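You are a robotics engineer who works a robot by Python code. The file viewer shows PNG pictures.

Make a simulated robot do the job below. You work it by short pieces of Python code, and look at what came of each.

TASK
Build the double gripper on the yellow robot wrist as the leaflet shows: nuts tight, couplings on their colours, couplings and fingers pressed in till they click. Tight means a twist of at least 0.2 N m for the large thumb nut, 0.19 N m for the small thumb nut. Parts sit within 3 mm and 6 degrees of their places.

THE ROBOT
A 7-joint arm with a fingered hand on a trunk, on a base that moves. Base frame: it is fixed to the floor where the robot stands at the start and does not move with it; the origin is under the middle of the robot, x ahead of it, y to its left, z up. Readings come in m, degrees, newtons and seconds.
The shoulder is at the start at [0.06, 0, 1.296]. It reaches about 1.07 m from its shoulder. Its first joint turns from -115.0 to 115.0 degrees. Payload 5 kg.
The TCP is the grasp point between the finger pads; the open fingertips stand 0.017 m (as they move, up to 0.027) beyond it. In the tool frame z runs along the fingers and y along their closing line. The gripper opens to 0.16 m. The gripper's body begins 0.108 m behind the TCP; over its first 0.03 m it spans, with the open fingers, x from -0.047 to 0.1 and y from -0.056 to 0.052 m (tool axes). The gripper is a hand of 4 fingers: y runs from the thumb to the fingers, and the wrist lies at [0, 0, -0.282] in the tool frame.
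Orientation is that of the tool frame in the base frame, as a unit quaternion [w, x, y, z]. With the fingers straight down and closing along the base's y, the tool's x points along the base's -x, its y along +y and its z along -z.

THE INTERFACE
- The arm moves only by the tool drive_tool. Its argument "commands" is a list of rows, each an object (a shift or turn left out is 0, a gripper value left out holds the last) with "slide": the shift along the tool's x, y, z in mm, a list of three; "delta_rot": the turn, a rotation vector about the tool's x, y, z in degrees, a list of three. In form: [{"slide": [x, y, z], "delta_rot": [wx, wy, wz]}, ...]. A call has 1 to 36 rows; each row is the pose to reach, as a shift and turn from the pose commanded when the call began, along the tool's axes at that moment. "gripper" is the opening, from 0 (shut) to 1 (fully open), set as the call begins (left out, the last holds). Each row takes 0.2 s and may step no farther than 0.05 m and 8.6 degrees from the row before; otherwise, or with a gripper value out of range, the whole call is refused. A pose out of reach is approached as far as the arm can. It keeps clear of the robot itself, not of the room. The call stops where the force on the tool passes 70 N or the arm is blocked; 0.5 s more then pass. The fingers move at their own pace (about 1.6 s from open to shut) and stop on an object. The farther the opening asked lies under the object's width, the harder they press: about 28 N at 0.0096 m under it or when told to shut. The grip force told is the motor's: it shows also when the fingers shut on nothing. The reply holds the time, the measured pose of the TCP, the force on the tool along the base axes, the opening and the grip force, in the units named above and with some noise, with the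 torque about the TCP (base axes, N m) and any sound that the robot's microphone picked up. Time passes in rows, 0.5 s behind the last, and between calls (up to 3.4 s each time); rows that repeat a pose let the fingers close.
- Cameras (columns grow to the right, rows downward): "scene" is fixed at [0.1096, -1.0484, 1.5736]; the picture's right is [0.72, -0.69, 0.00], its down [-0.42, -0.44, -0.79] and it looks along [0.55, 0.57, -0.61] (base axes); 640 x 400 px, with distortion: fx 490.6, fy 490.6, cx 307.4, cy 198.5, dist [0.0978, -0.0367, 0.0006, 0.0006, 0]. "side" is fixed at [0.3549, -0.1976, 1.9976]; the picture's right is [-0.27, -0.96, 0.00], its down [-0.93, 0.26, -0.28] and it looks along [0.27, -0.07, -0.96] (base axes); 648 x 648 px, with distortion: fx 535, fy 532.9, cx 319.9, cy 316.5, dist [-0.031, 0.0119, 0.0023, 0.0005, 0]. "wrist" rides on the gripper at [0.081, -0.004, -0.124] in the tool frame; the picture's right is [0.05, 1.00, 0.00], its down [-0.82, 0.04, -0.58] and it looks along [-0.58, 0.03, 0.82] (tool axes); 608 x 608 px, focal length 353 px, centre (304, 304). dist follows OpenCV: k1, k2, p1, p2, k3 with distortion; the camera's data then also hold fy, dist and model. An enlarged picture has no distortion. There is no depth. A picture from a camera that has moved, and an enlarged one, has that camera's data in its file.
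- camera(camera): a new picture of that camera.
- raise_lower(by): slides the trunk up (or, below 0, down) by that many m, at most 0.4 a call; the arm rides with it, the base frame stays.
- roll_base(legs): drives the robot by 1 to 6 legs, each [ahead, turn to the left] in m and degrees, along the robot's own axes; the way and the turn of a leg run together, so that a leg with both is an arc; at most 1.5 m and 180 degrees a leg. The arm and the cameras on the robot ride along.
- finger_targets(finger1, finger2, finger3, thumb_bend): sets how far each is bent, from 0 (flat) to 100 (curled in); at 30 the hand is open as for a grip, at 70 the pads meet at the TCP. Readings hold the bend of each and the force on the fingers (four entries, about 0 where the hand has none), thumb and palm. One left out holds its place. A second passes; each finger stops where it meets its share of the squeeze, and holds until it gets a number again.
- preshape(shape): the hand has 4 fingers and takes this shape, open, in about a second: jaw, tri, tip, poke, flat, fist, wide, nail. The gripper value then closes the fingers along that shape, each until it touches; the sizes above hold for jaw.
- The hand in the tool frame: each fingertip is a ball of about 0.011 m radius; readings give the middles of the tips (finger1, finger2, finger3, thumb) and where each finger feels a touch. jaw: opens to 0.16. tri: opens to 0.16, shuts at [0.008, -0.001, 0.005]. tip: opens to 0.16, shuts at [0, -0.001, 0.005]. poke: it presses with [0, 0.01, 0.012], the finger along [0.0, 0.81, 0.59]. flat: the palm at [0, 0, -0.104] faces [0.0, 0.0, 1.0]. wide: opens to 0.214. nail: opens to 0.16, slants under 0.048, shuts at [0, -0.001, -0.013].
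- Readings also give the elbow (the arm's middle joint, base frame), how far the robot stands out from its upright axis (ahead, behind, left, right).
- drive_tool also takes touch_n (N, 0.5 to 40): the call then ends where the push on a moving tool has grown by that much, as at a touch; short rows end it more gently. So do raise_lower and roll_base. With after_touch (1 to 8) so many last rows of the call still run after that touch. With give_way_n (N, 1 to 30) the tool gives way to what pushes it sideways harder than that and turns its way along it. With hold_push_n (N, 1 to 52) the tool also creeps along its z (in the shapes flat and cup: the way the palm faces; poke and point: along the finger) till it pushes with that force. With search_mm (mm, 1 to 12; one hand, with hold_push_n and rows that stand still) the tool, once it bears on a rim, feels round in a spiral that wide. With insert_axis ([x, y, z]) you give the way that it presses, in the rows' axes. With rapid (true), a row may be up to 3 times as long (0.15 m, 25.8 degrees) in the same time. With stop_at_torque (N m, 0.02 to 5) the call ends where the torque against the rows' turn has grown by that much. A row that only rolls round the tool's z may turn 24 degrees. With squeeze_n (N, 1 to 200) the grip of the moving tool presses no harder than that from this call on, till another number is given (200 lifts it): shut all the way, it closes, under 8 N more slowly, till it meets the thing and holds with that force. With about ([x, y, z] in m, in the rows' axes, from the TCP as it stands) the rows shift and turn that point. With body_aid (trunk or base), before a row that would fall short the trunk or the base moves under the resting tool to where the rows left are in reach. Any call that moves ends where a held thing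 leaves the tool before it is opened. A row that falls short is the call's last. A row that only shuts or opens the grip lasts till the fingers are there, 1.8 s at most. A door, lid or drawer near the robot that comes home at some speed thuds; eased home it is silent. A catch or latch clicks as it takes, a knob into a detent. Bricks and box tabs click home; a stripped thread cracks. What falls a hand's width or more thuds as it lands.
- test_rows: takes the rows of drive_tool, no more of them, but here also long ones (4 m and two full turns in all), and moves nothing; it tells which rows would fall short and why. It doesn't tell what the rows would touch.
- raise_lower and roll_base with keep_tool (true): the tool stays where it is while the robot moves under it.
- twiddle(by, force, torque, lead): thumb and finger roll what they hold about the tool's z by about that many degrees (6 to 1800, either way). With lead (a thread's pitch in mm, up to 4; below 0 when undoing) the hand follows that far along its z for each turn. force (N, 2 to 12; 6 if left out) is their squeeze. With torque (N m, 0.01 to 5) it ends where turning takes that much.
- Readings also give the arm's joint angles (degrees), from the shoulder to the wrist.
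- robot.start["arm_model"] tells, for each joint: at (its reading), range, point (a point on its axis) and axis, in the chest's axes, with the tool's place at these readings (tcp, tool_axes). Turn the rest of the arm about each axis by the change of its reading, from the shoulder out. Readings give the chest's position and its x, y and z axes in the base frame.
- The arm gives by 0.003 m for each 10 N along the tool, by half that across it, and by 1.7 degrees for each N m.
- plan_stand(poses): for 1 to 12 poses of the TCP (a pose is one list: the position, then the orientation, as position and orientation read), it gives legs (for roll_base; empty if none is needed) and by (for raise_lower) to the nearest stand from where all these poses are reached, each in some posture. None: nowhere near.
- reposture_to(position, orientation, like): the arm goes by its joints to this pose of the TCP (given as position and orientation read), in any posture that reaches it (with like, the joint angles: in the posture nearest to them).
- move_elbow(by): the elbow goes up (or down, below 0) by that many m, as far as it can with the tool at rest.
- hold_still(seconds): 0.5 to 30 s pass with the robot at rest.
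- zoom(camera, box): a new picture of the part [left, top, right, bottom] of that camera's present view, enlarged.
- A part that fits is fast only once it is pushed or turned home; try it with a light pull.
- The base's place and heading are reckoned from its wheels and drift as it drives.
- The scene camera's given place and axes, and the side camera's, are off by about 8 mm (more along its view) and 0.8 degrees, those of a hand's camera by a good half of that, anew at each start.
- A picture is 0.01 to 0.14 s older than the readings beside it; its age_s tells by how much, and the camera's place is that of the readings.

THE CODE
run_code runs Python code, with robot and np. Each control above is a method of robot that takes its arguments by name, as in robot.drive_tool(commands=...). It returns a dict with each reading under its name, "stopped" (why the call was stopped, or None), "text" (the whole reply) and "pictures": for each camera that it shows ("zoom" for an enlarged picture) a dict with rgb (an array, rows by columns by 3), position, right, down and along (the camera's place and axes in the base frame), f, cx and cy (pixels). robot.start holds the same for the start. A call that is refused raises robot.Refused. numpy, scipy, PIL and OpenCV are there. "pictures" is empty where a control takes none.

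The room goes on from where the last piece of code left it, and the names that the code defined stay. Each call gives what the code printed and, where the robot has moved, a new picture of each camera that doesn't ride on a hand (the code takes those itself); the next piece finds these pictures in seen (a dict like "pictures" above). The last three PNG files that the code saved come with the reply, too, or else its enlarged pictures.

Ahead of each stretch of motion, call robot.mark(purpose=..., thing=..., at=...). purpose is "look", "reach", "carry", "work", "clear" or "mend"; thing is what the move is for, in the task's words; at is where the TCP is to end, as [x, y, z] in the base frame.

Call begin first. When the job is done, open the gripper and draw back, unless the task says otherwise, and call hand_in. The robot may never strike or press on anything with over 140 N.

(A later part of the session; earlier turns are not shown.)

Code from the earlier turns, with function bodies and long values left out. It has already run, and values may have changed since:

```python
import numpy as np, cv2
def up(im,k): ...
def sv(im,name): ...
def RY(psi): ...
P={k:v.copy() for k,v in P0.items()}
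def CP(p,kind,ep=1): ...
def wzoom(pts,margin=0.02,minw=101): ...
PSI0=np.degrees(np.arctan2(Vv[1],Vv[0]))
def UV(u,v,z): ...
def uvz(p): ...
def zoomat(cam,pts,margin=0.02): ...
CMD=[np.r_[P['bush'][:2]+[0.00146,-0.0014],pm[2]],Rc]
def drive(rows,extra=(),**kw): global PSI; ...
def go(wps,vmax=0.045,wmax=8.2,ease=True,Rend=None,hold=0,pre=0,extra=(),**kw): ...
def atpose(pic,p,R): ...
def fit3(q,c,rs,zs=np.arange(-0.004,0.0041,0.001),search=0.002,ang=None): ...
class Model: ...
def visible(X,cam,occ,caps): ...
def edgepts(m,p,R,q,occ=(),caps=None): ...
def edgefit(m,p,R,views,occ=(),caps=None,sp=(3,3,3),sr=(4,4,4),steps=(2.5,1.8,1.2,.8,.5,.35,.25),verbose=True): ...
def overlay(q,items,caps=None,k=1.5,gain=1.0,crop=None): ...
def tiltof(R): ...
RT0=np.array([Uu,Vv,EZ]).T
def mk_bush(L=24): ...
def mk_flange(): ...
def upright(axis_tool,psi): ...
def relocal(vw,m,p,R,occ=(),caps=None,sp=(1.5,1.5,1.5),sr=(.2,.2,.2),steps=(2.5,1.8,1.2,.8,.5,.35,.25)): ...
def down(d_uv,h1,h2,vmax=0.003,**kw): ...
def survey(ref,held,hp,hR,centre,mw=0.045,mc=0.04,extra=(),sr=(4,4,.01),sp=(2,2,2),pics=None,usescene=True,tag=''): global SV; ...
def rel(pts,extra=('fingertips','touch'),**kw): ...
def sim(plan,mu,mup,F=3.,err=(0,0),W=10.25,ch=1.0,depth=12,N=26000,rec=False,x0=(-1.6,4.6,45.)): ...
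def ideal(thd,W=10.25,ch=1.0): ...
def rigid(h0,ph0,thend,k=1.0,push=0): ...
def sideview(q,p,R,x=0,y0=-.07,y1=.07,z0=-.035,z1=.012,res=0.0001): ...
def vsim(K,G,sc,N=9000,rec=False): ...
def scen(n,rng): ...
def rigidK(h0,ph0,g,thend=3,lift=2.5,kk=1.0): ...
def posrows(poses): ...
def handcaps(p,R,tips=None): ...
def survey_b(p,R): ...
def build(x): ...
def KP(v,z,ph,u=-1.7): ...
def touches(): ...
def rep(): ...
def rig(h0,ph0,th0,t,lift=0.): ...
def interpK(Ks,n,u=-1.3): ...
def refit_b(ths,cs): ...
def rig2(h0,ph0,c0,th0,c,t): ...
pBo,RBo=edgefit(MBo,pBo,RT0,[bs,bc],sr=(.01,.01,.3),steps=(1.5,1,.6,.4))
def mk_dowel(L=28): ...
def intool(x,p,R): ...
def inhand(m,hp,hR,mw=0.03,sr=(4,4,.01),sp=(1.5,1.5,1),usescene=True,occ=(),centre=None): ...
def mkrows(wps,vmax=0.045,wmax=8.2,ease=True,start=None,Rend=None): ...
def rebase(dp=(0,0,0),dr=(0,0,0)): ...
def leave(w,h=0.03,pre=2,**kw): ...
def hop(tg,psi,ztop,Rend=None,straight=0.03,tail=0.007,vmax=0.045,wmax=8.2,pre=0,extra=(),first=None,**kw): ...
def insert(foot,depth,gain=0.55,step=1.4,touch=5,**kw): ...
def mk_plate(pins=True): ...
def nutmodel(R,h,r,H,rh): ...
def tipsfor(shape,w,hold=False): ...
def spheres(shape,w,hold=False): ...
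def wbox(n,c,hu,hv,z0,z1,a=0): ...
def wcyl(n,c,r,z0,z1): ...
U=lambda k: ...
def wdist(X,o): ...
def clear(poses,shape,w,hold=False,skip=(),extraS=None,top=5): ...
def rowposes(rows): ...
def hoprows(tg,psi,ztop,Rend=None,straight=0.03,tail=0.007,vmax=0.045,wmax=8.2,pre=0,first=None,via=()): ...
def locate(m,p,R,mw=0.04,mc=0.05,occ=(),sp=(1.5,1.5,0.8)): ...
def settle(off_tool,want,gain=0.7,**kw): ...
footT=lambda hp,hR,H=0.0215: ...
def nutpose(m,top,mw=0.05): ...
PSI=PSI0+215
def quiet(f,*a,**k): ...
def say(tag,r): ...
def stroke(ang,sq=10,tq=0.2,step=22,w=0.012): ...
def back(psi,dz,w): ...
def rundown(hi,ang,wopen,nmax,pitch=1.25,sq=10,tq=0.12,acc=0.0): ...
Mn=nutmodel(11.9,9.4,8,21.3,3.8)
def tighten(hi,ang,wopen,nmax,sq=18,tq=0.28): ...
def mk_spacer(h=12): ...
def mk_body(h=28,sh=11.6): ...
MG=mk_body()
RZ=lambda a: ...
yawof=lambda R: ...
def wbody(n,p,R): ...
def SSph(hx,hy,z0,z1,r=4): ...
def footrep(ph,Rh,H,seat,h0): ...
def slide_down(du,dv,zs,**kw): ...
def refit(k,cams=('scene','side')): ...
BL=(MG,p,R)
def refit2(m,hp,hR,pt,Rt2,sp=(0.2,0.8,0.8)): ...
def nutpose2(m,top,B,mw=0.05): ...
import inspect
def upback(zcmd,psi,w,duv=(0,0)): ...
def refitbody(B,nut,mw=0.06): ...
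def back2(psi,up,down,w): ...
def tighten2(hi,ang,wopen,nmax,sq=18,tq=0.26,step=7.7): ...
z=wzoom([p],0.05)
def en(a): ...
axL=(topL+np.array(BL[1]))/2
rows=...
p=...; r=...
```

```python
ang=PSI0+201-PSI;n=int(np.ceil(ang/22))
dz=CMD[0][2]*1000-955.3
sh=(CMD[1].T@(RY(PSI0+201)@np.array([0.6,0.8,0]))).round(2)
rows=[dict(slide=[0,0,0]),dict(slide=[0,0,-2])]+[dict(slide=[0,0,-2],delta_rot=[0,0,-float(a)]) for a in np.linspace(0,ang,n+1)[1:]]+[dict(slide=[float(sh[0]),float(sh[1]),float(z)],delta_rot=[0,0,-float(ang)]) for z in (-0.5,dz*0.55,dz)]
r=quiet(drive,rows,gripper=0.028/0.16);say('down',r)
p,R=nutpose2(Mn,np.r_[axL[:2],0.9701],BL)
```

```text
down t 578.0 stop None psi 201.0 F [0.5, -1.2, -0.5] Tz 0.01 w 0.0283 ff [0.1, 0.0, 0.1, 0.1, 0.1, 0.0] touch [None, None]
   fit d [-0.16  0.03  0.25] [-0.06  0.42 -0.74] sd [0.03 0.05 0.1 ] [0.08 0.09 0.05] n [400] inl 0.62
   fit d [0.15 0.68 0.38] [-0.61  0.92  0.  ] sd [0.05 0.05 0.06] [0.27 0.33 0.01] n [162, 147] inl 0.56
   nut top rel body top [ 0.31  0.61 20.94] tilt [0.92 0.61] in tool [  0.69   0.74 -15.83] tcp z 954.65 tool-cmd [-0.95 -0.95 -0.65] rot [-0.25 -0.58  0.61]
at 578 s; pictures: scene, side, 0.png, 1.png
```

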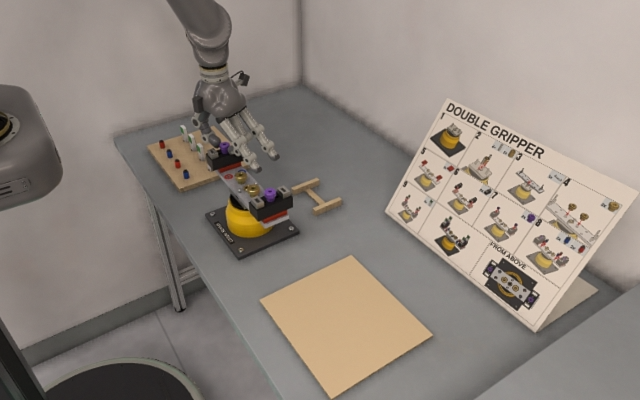

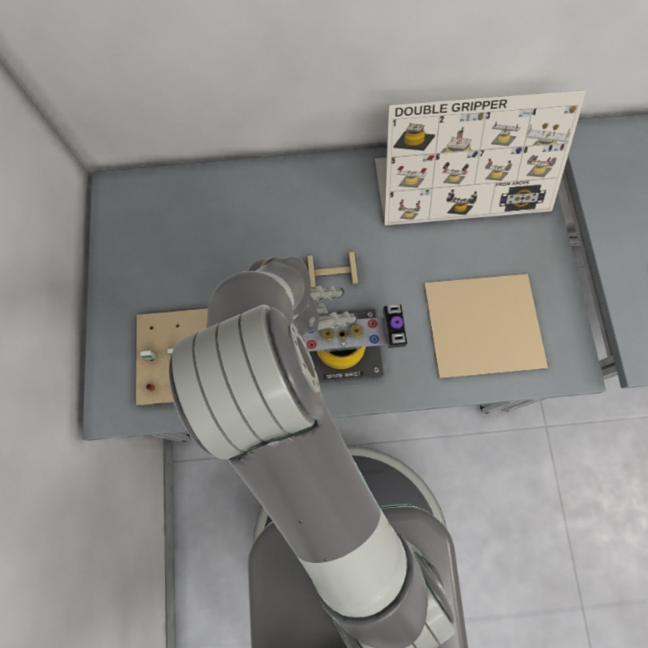

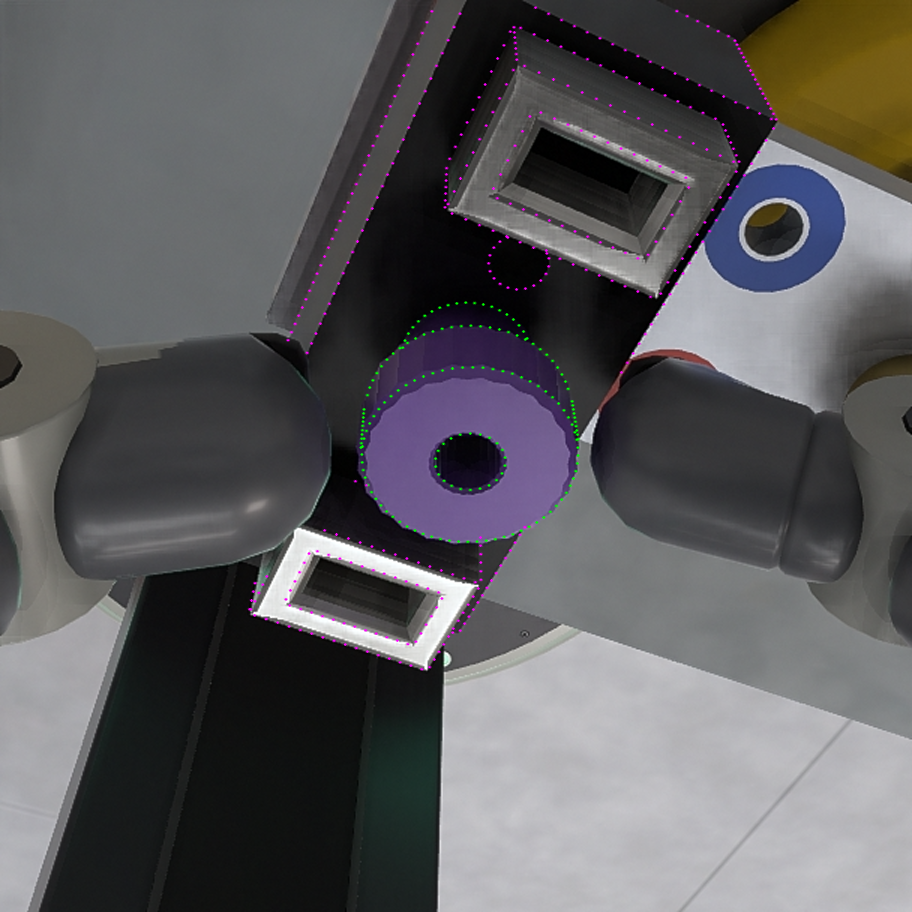

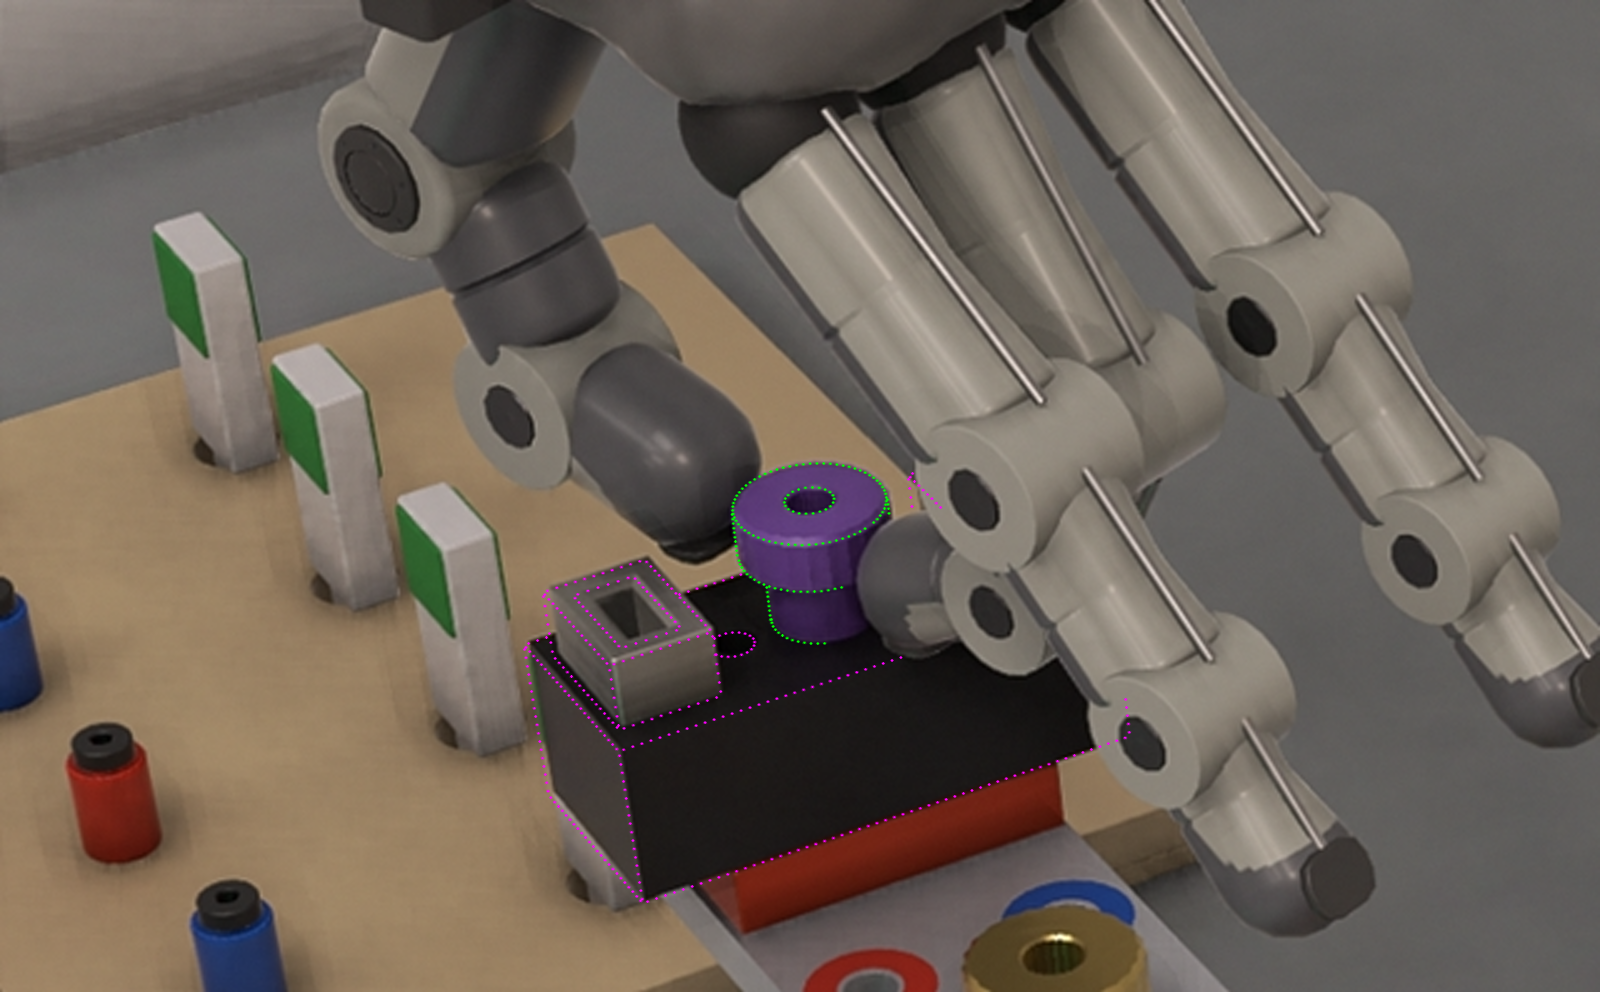

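```python
s=[0.9,1.0,0]
rows=[dict(slide=s),dict(slide=s),dict(slide=s)]+[dict(slide=s,delta_rot=[0,0,float(a)]) for a in np.linspace(0,45,12)[1:]]
r=quiet(drive,rows,gripper=0.004/0.16,squeeze_n=24,stop_at_torque=0.27);say('tight',r)
print(r['ft_torque'],r['grip_force'],[l for l in r['text'].split('\n') if 'sound' in l or 'heard' in l])
z=wzoom([p],0.03);sv(z['pictures']['zoom']['rgb'],'0.png')
```

```text
tight t 581.1 stop None psi 156.0 F [-0.3, -1.2, 0.6] Tz 0.18 w 0.0164 ff [0.0, 21.8, 0.0, 0.0, 21.5, 0.1] touch [[-0.0, 10.0, -12.0], [1.0, -13.0, -15.0]]
[-0.04, 0.03, 0.18] 23.5 []
Traceback (most recent call last):
  File "code165", line 5, in <module>
    z=wzoom([p],0.03);sv(z['pictures']['zoom']['rgb'],'0.png')
                         ~^^^^^^^^^^^^
KeyError: 'pictures'
at 581 s; pictures: scene, side, 1261_zoom.png
```

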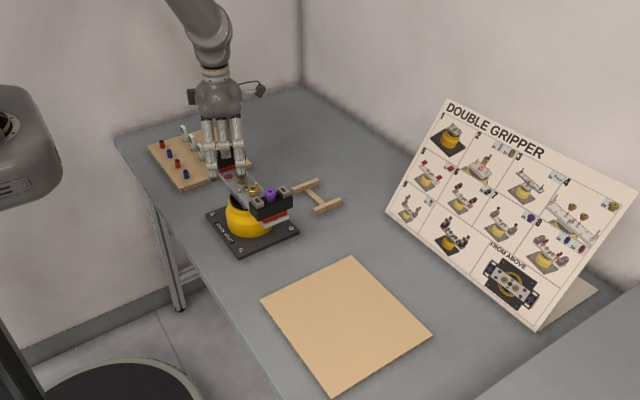

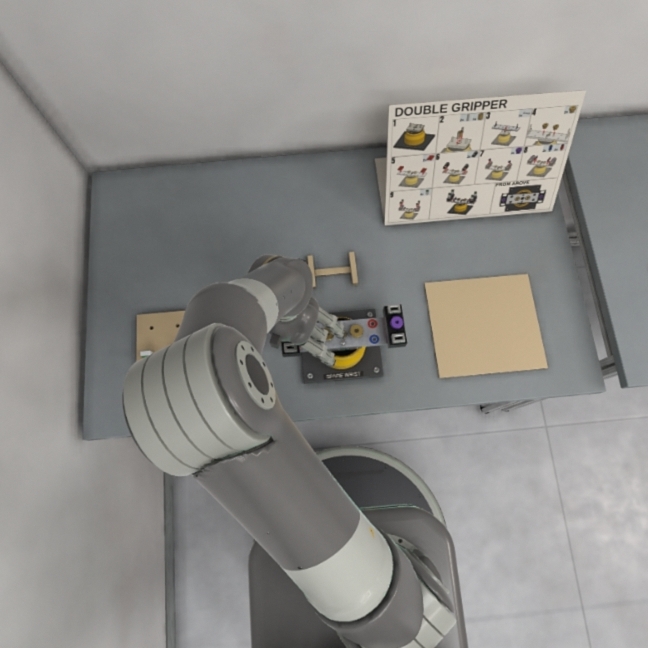

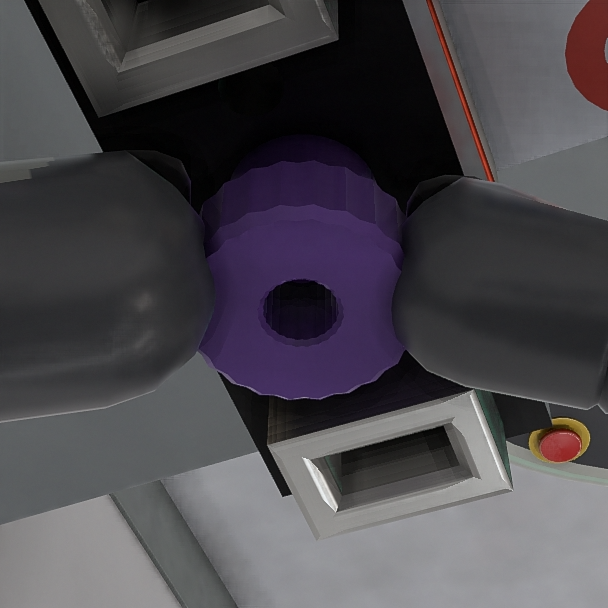

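```python
r=back(PSI0+201,0,0.025)
r=stroke(45,sq=24,tq=0.27,step=4.1,w=0.004);print(r['ft_torque'],r['grip_force'],[l for l in r['text'].split('\n') if 'sound' in l or 'heard' in l])
z=wzoom([p],0.03)
```

```text
back t 582.9 stop None psi 201.0 F [-0.2, -0.4, -0.4] Tz -0.03 w 0.0243 ff [0.0, 0.1, 0.1, 0.1, 0.4, 0.0] touch [None, None]
turn t 586.8 stop stopped in row 8: the torque grew by the amount asked; the commanded pose is now the measured one psi 177.9 F [-1.4, -0.8, -0.3] Tz 0.24 w 0.016 ff [0.0, 23.2, 0.1, 0.0, 22.2, 0.0] touch [[-0.0, 10.0, -12.0], [2.0, -12.0, -14.0]]
[-0.11, 0.0, 0.24] 23.9 []
at 587 s; pictures: scene, side, 1270_zoom.png
```

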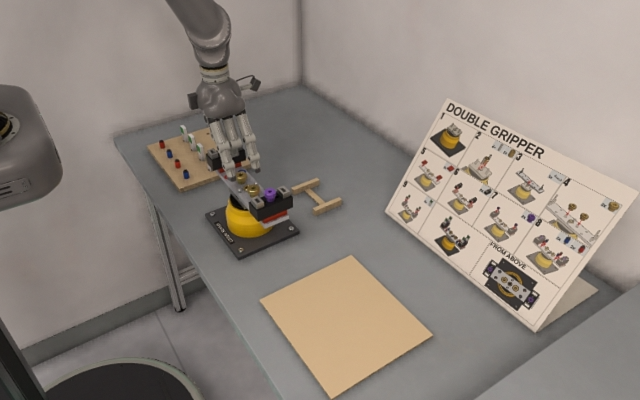

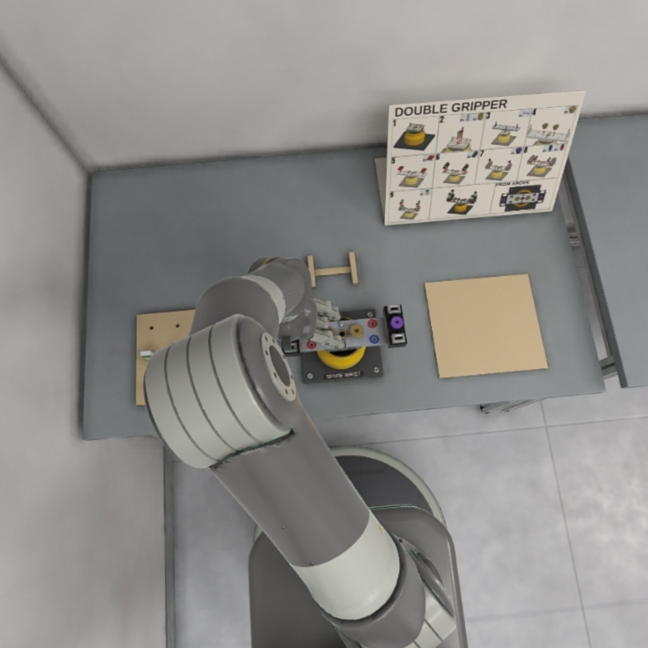

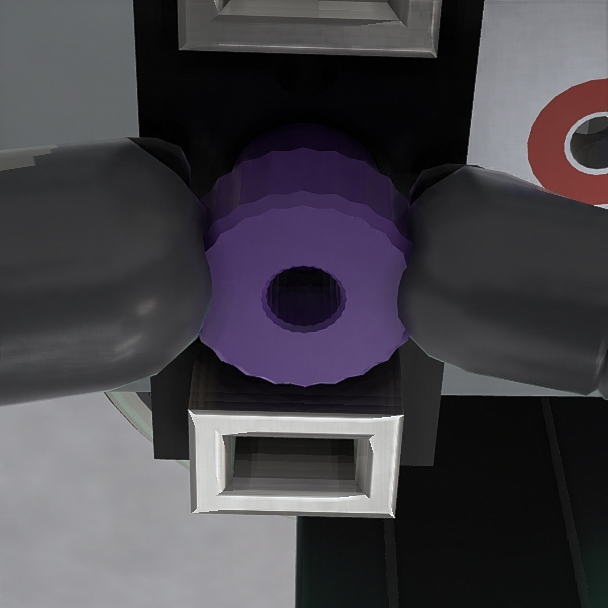

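```python
r=quiet(drive,[dict(delta_rot=[0,0,float(a)]) for a in (2.5,5,7.5,10)],stop_at_torque=0.07);say('more',r)
print(r['ft_torque'],[l for l in r['text'].split('\n') if 'sound' in l or 'heard' in l])
z=wzoom([p],0.03)
```

```text
more t 587.8 stop None psi 167.9 F [-0.5, -1.1, 0.5] Tz 0.33 w 0.016 ff [0.0, 25.6, 0.1, 0.0, 23.6, 0.0] touch [[-2.0, 12.0, -12.0], [-0.0, -13.0, -14.0]]
[0.0, -0.02, 0.33] []
at 588 s; pictures: scene, side, 1276_zoom.png
```

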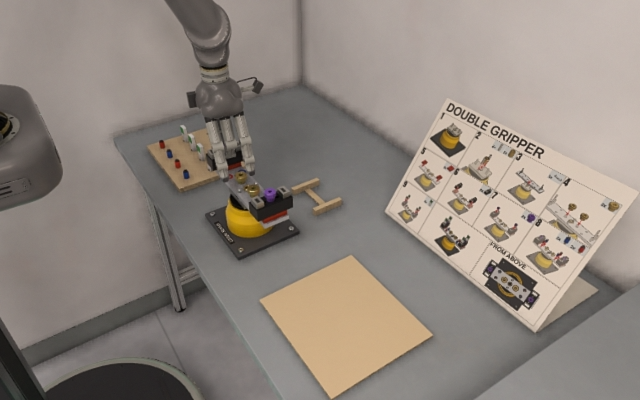

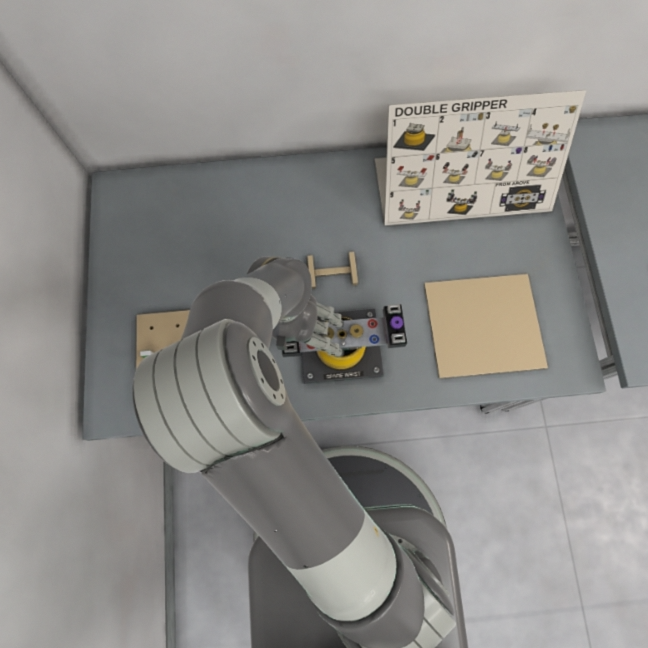

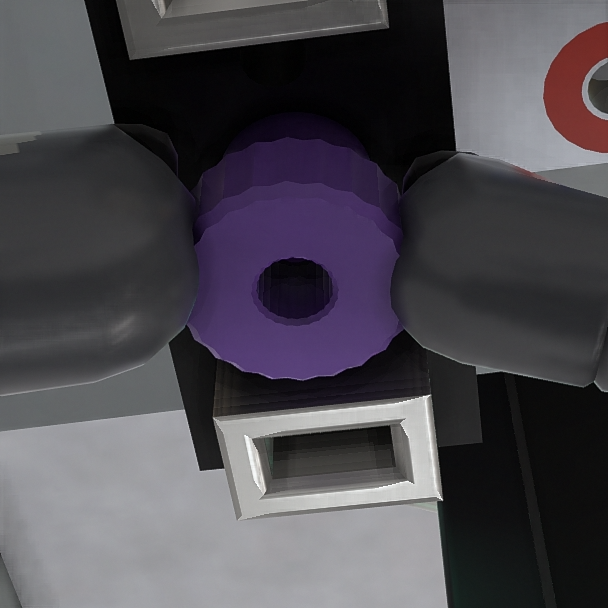

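```python
up_=CMD[0]+[0,0,0.05]
robot.mark(purpose='clear',thing='small thumb nut',at=[float(x) for x in up_])
r=go([(up_,PSI)],vmax=0.02,pre=1,gripper=0.036/0.16,squeeze_n=10)
print(P)
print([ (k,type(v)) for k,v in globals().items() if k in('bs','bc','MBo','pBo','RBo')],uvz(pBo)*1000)
```

```text
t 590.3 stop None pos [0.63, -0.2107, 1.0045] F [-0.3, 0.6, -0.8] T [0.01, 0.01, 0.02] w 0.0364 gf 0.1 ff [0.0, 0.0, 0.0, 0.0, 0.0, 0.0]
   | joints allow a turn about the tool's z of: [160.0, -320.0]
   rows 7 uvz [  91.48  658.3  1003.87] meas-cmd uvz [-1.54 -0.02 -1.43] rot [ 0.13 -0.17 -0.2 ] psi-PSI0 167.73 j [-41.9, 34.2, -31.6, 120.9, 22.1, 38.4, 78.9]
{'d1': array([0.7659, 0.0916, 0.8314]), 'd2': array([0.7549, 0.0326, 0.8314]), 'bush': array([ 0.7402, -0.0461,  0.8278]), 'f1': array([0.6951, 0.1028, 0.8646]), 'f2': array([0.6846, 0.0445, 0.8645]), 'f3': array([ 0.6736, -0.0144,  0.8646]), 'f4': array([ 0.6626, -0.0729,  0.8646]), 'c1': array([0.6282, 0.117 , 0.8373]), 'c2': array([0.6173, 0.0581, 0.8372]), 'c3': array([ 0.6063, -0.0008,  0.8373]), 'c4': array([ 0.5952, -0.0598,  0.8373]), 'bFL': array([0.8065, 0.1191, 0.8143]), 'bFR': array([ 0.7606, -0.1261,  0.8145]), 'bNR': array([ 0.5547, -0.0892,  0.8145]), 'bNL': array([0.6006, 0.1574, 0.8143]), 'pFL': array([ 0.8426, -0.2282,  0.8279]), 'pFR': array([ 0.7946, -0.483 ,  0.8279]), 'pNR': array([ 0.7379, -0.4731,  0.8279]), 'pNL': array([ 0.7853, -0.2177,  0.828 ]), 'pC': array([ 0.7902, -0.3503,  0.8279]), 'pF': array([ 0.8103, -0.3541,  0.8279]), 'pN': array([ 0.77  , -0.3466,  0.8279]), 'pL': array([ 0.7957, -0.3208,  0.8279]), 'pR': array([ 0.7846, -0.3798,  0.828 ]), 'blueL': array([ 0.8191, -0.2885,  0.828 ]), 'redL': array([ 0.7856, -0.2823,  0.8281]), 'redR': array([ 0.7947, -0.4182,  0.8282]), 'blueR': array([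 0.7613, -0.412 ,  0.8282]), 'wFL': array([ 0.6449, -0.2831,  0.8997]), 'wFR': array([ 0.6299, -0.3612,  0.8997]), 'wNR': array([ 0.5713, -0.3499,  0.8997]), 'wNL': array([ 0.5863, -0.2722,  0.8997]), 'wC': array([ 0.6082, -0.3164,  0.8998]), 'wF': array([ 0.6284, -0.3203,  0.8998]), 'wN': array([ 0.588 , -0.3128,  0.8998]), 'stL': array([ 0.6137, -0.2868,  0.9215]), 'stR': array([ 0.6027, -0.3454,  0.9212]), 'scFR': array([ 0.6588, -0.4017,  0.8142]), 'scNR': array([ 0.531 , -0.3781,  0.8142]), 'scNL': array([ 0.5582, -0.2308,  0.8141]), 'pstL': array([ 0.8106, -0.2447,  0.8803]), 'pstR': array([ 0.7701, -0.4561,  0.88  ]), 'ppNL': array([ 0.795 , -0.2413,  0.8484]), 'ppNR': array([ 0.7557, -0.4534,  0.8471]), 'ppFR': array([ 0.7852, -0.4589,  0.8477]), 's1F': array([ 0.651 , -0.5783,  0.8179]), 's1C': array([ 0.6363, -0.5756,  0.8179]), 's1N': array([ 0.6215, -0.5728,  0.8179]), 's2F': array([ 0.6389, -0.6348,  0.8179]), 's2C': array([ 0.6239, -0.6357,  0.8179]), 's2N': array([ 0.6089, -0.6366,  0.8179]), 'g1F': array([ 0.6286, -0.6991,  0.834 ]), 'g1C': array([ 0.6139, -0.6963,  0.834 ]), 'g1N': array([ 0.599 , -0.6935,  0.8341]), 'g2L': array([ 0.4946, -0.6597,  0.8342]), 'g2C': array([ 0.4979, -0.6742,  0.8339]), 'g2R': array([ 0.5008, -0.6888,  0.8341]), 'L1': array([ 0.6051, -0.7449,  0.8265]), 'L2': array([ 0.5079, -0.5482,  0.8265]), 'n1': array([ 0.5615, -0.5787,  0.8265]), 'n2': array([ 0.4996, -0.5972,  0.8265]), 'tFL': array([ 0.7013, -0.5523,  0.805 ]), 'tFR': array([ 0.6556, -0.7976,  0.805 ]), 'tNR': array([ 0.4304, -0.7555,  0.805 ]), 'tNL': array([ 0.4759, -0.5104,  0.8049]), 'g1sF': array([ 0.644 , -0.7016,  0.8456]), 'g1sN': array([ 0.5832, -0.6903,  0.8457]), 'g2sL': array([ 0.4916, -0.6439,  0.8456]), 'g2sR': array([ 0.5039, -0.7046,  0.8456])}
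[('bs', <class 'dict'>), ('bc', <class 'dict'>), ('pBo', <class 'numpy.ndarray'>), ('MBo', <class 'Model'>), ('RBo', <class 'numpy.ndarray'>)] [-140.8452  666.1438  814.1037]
at 590 s; pictures: scene, side
```

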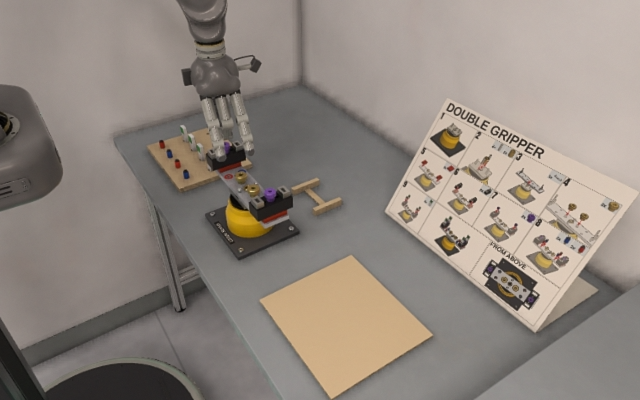

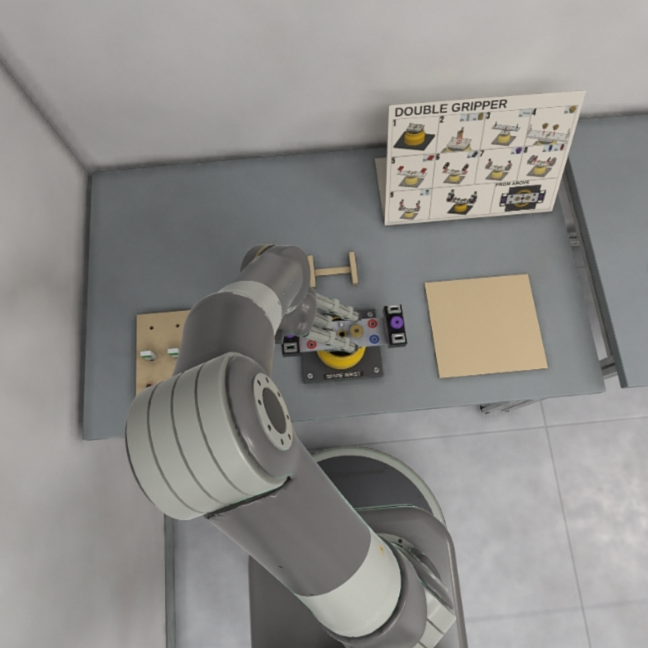

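```python
zc=zoomat('scene',[P['c2'],P['c3']],0.075);sv(zc['rgb'],'0.png')
a=robot.zoom(camera='scene',box=[500,180,606,246])['pictures']['zoom']['rgb'];sv(up(a,2) if True else a,'1.png')
b=robot.zoom(camera='scene',box=[385,180,491,262])['pictures']['zoom']['rgb'];sv(up(b,2),'2.png')
```

```text
at 590 s; pictures: 0.png, 1.png, 2.png
```

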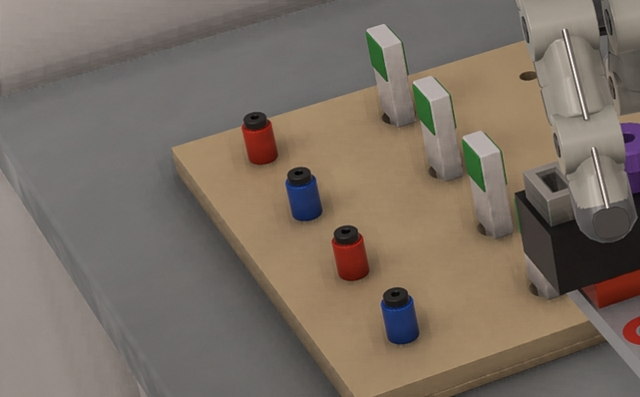

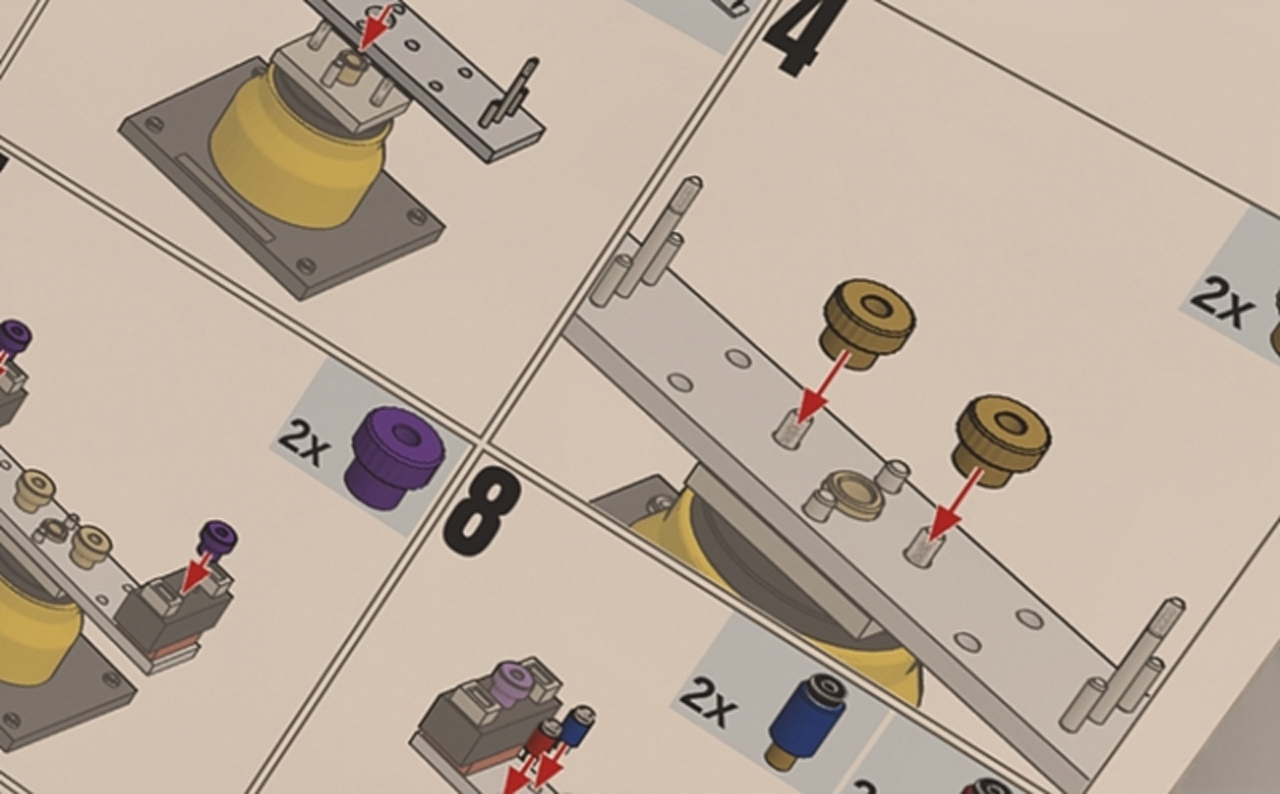

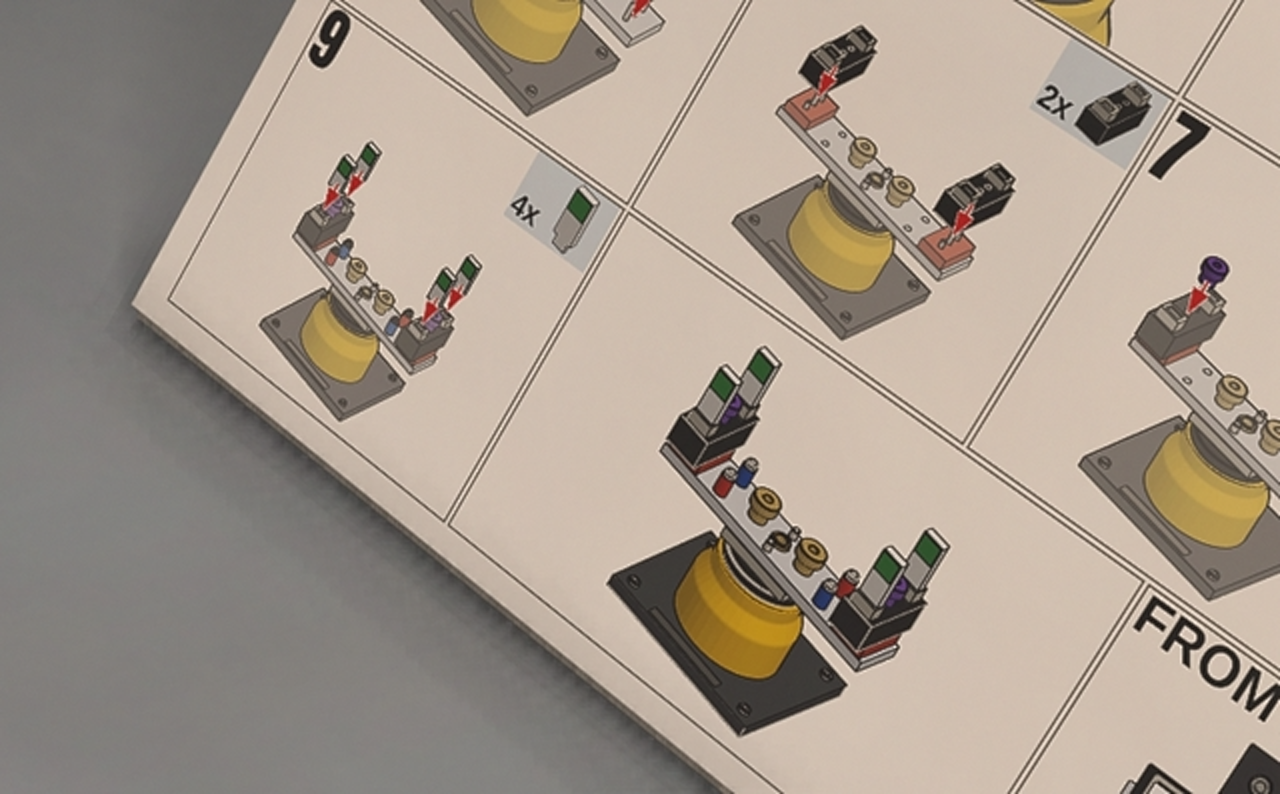

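```python
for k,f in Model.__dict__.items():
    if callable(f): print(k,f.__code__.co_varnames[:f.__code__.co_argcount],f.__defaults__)
print({k:(len(v) if hasattr(v,'__len__') else v) for k,v in Mn.__dict__.items()})
for k,v in Mn.__dict__.items():
    if hasattr(v,'__len__') and len(v)<12: print(k,v)
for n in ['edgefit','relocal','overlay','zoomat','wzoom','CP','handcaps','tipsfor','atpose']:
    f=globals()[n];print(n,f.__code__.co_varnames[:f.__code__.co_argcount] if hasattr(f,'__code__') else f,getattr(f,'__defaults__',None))
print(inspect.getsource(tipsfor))
zc=zoomat('scene',[P['c3']-[0,0,0.012]],0.02);sv(up(zc['rgb'],2),'0.png')
```

```text
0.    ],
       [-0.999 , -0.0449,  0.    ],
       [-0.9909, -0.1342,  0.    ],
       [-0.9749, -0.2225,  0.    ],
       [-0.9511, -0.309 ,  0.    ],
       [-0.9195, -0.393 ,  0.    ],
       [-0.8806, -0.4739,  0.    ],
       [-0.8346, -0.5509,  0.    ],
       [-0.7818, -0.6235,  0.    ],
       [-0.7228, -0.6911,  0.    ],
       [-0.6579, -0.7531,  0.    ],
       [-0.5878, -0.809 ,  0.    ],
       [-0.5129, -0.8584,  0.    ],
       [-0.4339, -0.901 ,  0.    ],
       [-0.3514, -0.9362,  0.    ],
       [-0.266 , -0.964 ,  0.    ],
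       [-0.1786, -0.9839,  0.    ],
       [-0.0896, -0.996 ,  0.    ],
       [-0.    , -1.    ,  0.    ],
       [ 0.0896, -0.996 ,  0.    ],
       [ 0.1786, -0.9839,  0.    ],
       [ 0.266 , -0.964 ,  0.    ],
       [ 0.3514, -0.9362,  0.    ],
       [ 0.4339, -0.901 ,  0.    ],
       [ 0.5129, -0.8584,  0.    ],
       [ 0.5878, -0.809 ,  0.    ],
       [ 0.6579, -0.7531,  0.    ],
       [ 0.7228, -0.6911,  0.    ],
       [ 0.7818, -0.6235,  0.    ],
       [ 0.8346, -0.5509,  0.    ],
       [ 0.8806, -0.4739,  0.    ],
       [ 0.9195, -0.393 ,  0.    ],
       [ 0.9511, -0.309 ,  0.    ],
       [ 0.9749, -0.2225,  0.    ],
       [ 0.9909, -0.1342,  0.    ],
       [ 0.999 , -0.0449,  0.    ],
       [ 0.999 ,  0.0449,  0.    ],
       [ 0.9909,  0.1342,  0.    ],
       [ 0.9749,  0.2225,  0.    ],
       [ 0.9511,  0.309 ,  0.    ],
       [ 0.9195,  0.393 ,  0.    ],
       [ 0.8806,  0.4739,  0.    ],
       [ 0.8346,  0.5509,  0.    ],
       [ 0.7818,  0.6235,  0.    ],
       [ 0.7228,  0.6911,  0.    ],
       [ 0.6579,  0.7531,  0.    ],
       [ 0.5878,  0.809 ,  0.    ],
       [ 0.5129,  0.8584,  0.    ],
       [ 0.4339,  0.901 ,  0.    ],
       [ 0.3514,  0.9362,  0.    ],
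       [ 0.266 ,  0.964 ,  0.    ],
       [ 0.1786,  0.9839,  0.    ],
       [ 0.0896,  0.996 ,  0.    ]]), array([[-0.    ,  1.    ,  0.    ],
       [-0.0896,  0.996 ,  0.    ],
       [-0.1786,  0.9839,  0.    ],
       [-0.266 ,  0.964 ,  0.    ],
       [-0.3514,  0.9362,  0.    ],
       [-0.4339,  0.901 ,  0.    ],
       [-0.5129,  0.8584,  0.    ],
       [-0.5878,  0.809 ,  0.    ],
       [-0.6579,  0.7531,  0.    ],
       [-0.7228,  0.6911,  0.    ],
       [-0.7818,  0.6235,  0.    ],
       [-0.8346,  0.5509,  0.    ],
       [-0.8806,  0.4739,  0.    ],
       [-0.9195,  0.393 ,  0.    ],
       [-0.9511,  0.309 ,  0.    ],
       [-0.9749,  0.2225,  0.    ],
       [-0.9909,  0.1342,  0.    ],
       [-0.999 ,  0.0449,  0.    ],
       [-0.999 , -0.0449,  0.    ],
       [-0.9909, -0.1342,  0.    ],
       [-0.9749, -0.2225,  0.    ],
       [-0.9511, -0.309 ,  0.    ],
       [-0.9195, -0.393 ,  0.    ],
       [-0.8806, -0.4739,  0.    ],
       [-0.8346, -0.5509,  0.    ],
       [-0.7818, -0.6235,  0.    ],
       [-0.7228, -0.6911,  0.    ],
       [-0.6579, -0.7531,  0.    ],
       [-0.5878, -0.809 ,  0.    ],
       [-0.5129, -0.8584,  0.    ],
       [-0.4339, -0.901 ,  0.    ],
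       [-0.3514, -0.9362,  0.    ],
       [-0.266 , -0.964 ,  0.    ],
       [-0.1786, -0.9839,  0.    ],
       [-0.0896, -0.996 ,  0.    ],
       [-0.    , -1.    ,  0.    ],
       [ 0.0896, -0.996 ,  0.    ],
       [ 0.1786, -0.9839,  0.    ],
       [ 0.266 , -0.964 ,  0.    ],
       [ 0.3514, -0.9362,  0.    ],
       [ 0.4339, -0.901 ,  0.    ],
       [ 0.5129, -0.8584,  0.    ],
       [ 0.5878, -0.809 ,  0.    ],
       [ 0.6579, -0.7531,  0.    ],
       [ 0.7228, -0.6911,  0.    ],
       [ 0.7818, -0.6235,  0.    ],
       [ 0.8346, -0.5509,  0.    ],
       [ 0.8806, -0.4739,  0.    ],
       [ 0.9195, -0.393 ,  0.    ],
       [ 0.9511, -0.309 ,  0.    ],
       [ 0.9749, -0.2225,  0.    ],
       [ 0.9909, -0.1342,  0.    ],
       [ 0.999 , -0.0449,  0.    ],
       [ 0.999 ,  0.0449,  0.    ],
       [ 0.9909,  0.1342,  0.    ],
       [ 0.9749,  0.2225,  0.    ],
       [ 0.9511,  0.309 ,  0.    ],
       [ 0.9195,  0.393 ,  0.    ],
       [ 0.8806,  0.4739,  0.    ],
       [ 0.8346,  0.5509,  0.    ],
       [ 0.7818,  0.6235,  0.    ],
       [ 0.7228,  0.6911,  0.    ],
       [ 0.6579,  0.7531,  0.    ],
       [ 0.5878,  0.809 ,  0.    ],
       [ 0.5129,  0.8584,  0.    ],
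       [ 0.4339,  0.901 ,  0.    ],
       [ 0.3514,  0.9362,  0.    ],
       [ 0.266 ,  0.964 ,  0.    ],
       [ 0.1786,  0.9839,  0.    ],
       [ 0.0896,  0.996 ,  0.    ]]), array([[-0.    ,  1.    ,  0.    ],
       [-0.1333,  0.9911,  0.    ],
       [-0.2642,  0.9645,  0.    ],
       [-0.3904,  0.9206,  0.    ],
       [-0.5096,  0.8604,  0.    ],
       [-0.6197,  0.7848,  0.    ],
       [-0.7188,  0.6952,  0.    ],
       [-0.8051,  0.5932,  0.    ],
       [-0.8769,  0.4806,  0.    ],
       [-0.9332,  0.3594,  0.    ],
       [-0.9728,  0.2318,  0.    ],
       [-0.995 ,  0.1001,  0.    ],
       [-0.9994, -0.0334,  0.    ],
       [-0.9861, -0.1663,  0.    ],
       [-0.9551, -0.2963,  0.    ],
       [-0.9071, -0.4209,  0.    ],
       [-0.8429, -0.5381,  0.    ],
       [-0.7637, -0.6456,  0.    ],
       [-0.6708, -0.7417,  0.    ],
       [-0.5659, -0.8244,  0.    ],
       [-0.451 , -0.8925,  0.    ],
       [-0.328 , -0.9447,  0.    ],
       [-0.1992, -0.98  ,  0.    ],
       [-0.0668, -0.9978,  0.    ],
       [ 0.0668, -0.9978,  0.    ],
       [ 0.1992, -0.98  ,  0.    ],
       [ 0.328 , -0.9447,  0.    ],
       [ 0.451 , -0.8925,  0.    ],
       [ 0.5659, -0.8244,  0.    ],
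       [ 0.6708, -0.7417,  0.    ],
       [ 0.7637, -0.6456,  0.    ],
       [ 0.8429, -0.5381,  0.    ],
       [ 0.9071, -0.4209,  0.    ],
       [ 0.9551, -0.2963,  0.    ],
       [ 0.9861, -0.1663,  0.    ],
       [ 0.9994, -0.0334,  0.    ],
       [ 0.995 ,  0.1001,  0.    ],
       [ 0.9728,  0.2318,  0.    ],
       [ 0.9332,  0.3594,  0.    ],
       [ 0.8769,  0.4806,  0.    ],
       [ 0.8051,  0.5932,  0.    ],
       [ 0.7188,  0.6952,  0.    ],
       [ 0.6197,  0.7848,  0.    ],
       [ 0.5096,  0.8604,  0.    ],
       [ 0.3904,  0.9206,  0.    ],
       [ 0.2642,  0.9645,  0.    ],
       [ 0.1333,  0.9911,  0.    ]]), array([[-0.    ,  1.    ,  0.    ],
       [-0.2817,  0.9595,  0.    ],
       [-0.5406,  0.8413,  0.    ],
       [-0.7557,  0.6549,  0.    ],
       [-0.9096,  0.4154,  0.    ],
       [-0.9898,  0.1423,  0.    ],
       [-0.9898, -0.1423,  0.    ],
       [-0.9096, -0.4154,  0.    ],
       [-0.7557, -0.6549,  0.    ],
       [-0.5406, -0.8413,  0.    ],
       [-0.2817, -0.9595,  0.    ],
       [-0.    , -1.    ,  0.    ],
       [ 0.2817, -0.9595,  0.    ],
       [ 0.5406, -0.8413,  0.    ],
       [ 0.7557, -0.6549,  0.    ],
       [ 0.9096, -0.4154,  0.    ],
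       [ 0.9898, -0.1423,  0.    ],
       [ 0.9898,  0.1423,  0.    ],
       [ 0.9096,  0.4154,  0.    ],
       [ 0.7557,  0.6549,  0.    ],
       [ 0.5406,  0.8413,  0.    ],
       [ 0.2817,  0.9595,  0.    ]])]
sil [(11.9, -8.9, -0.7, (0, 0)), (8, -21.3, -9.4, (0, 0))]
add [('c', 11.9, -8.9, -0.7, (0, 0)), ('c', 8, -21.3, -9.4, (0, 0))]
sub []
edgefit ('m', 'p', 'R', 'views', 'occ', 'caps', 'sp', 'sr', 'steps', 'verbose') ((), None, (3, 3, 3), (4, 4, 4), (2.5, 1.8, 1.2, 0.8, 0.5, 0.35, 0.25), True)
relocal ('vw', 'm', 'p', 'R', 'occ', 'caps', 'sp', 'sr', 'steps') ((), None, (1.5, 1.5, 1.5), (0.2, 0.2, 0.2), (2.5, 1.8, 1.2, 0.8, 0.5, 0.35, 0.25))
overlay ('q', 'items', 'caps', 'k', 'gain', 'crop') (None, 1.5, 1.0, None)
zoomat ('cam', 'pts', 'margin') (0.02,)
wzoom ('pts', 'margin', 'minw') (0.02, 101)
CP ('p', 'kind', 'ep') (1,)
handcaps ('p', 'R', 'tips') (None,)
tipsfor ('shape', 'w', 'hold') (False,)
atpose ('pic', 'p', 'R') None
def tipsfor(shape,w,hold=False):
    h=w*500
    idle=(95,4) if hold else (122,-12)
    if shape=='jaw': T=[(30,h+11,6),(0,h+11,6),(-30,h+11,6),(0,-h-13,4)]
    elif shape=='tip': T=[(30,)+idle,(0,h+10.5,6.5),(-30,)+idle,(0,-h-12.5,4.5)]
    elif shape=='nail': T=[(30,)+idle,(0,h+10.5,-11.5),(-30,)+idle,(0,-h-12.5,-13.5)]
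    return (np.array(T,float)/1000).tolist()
at 590 s; pictures: 0.png
```

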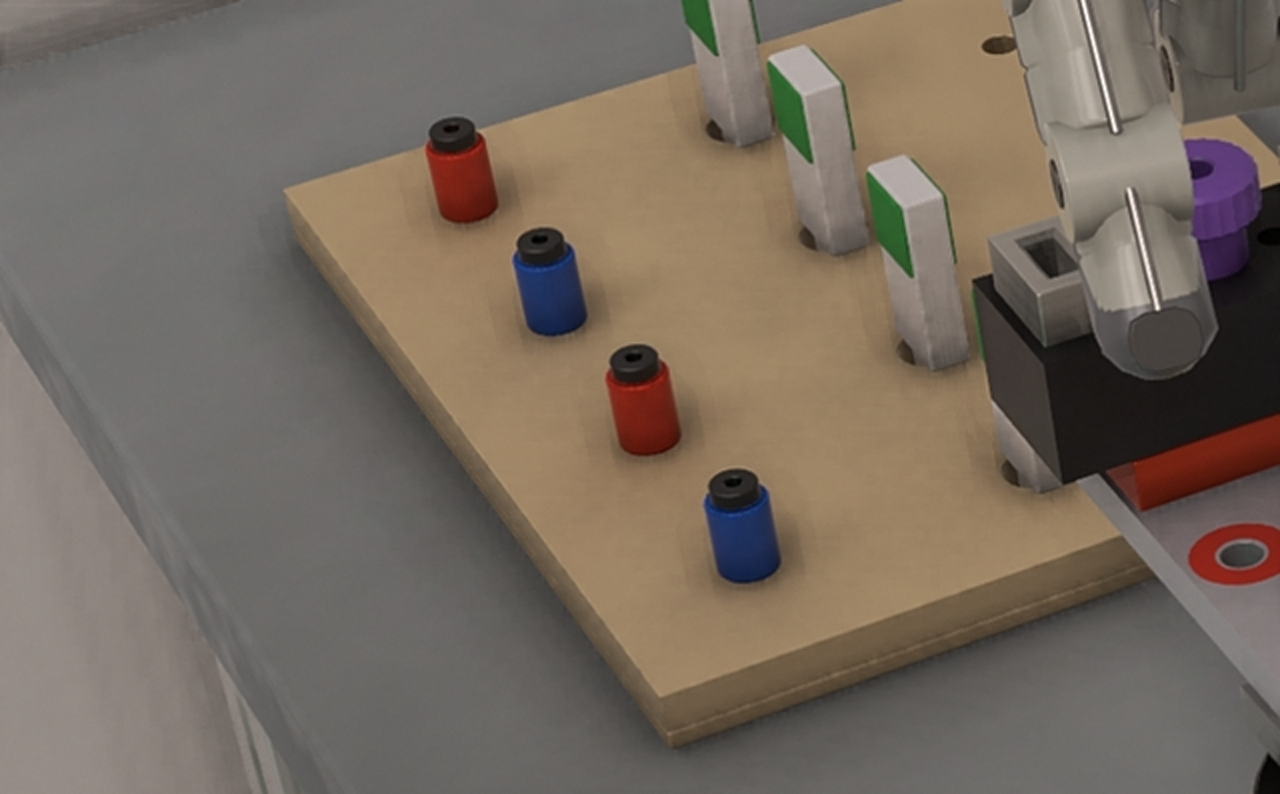

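```python
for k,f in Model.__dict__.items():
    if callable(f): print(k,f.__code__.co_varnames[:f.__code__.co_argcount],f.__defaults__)
print(list(Mn.__dict__.keys()))
for k in Mn.__dict__:
    v=Mn.__dict__[k]
    if isinstance(v,list) and len(v) and isinstance(v[0],np.ndarray): print(k,[ (a.shape,a[0].round(4).tolist()) for a in v])
print(MG.add,MG.sub,MG.sil)
```

```text
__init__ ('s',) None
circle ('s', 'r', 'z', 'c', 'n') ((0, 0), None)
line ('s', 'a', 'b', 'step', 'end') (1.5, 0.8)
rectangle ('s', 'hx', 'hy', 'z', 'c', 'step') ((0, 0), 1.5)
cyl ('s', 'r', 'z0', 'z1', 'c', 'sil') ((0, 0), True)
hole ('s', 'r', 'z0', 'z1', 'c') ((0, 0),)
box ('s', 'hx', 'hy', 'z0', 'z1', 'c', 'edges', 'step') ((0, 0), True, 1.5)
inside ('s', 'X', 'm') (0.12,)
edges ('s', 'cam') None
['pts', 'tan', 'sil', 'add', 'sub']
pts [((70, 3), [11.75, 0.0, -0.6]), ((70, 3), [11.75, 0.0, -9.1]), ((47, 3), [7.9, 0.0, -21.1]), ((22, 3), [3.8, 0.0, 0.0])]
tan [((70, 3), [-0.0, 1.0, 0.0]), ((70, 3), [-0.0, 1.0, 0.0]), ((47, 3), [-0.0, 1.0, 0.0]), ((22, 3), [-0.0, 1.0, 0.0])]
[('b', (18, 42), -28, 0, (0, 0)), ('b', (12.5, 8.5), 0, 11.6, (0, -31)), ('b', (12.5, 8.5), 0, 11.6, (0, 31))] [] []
at 590 s; pictures: none, as the robot has not moved
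```

```python
def mkC(rb=7.0,zs=-3.2,rc=5.2,H=23.2,peg=None,rp=3.9):
    m=Model();m.cyl(rc,zs,-0.3);m.cyl(rb,-H+0.3,zs-0.4);m.circle(rc-0.15,-0.2);m.circle(rc,zs);m.circle(rb-0.15,zs-0.3);m.circle(rb-0.15,-H+0.2);m.circle(2.0,0)
    if peg: m.cyl(rp,-H-peg+0.6,-H);m.circle(rp-0.3,-H-peg+0.3)
    return m
MC=mkC()
zc=zoomat('scene',[P['c3']-[0,0,0.012]],0.02);vc=CP(zc,'scene');it=[]
CPOS={}
for n in('c1','c2','c3','c4'):
    p,R=edgefit(MC,P[n],RT0,[vc],[],[],sp=(1.5,1.5,0.05),sr=(.01,.01,.01));CPOS[n]=p;it.append((MC,p,R));print(n,(uvz(p)*1000).round(2))
im=overlay(vc,it,[],k=5);print(im.shape);sv(im[500:1500,1000:2100],'0.png')
```

```text
fit d [-0.17  0.17 -0.  ] [0. 0. 0.] sd [0.21 0.09 0.05] [0.01 0.01 0.01] n [171] inl 0.73
c1 [-230.76  596.14  837.27]
   fit d [-0.26  0.14 -0.  ] [0. 0. 0.] sd [0.2  0.09 0.05] [0.01 0.01 0.01] n [172] inl 0.74
c2 [-170.99  596.21  837.2 ]
   fit d [-0.16  0.11 -0.  ] [0. 0. 0.] sd [0.19 0.09 0.05] [0.01 0.01 0.01] n [172] inl 0.74
c3 [-110.89  596.19  837.28]
   fit d [-0.12  0.14 -0.  ] [0. 0. 0.] sd [0.18 0.08 0.05] [0.01 0.01 0.01] n [172] inl 0.73
c4 [-50.82 596.17 837.35]
(1985, 3200, 3)
at 590 s; pictures: 0.png
```

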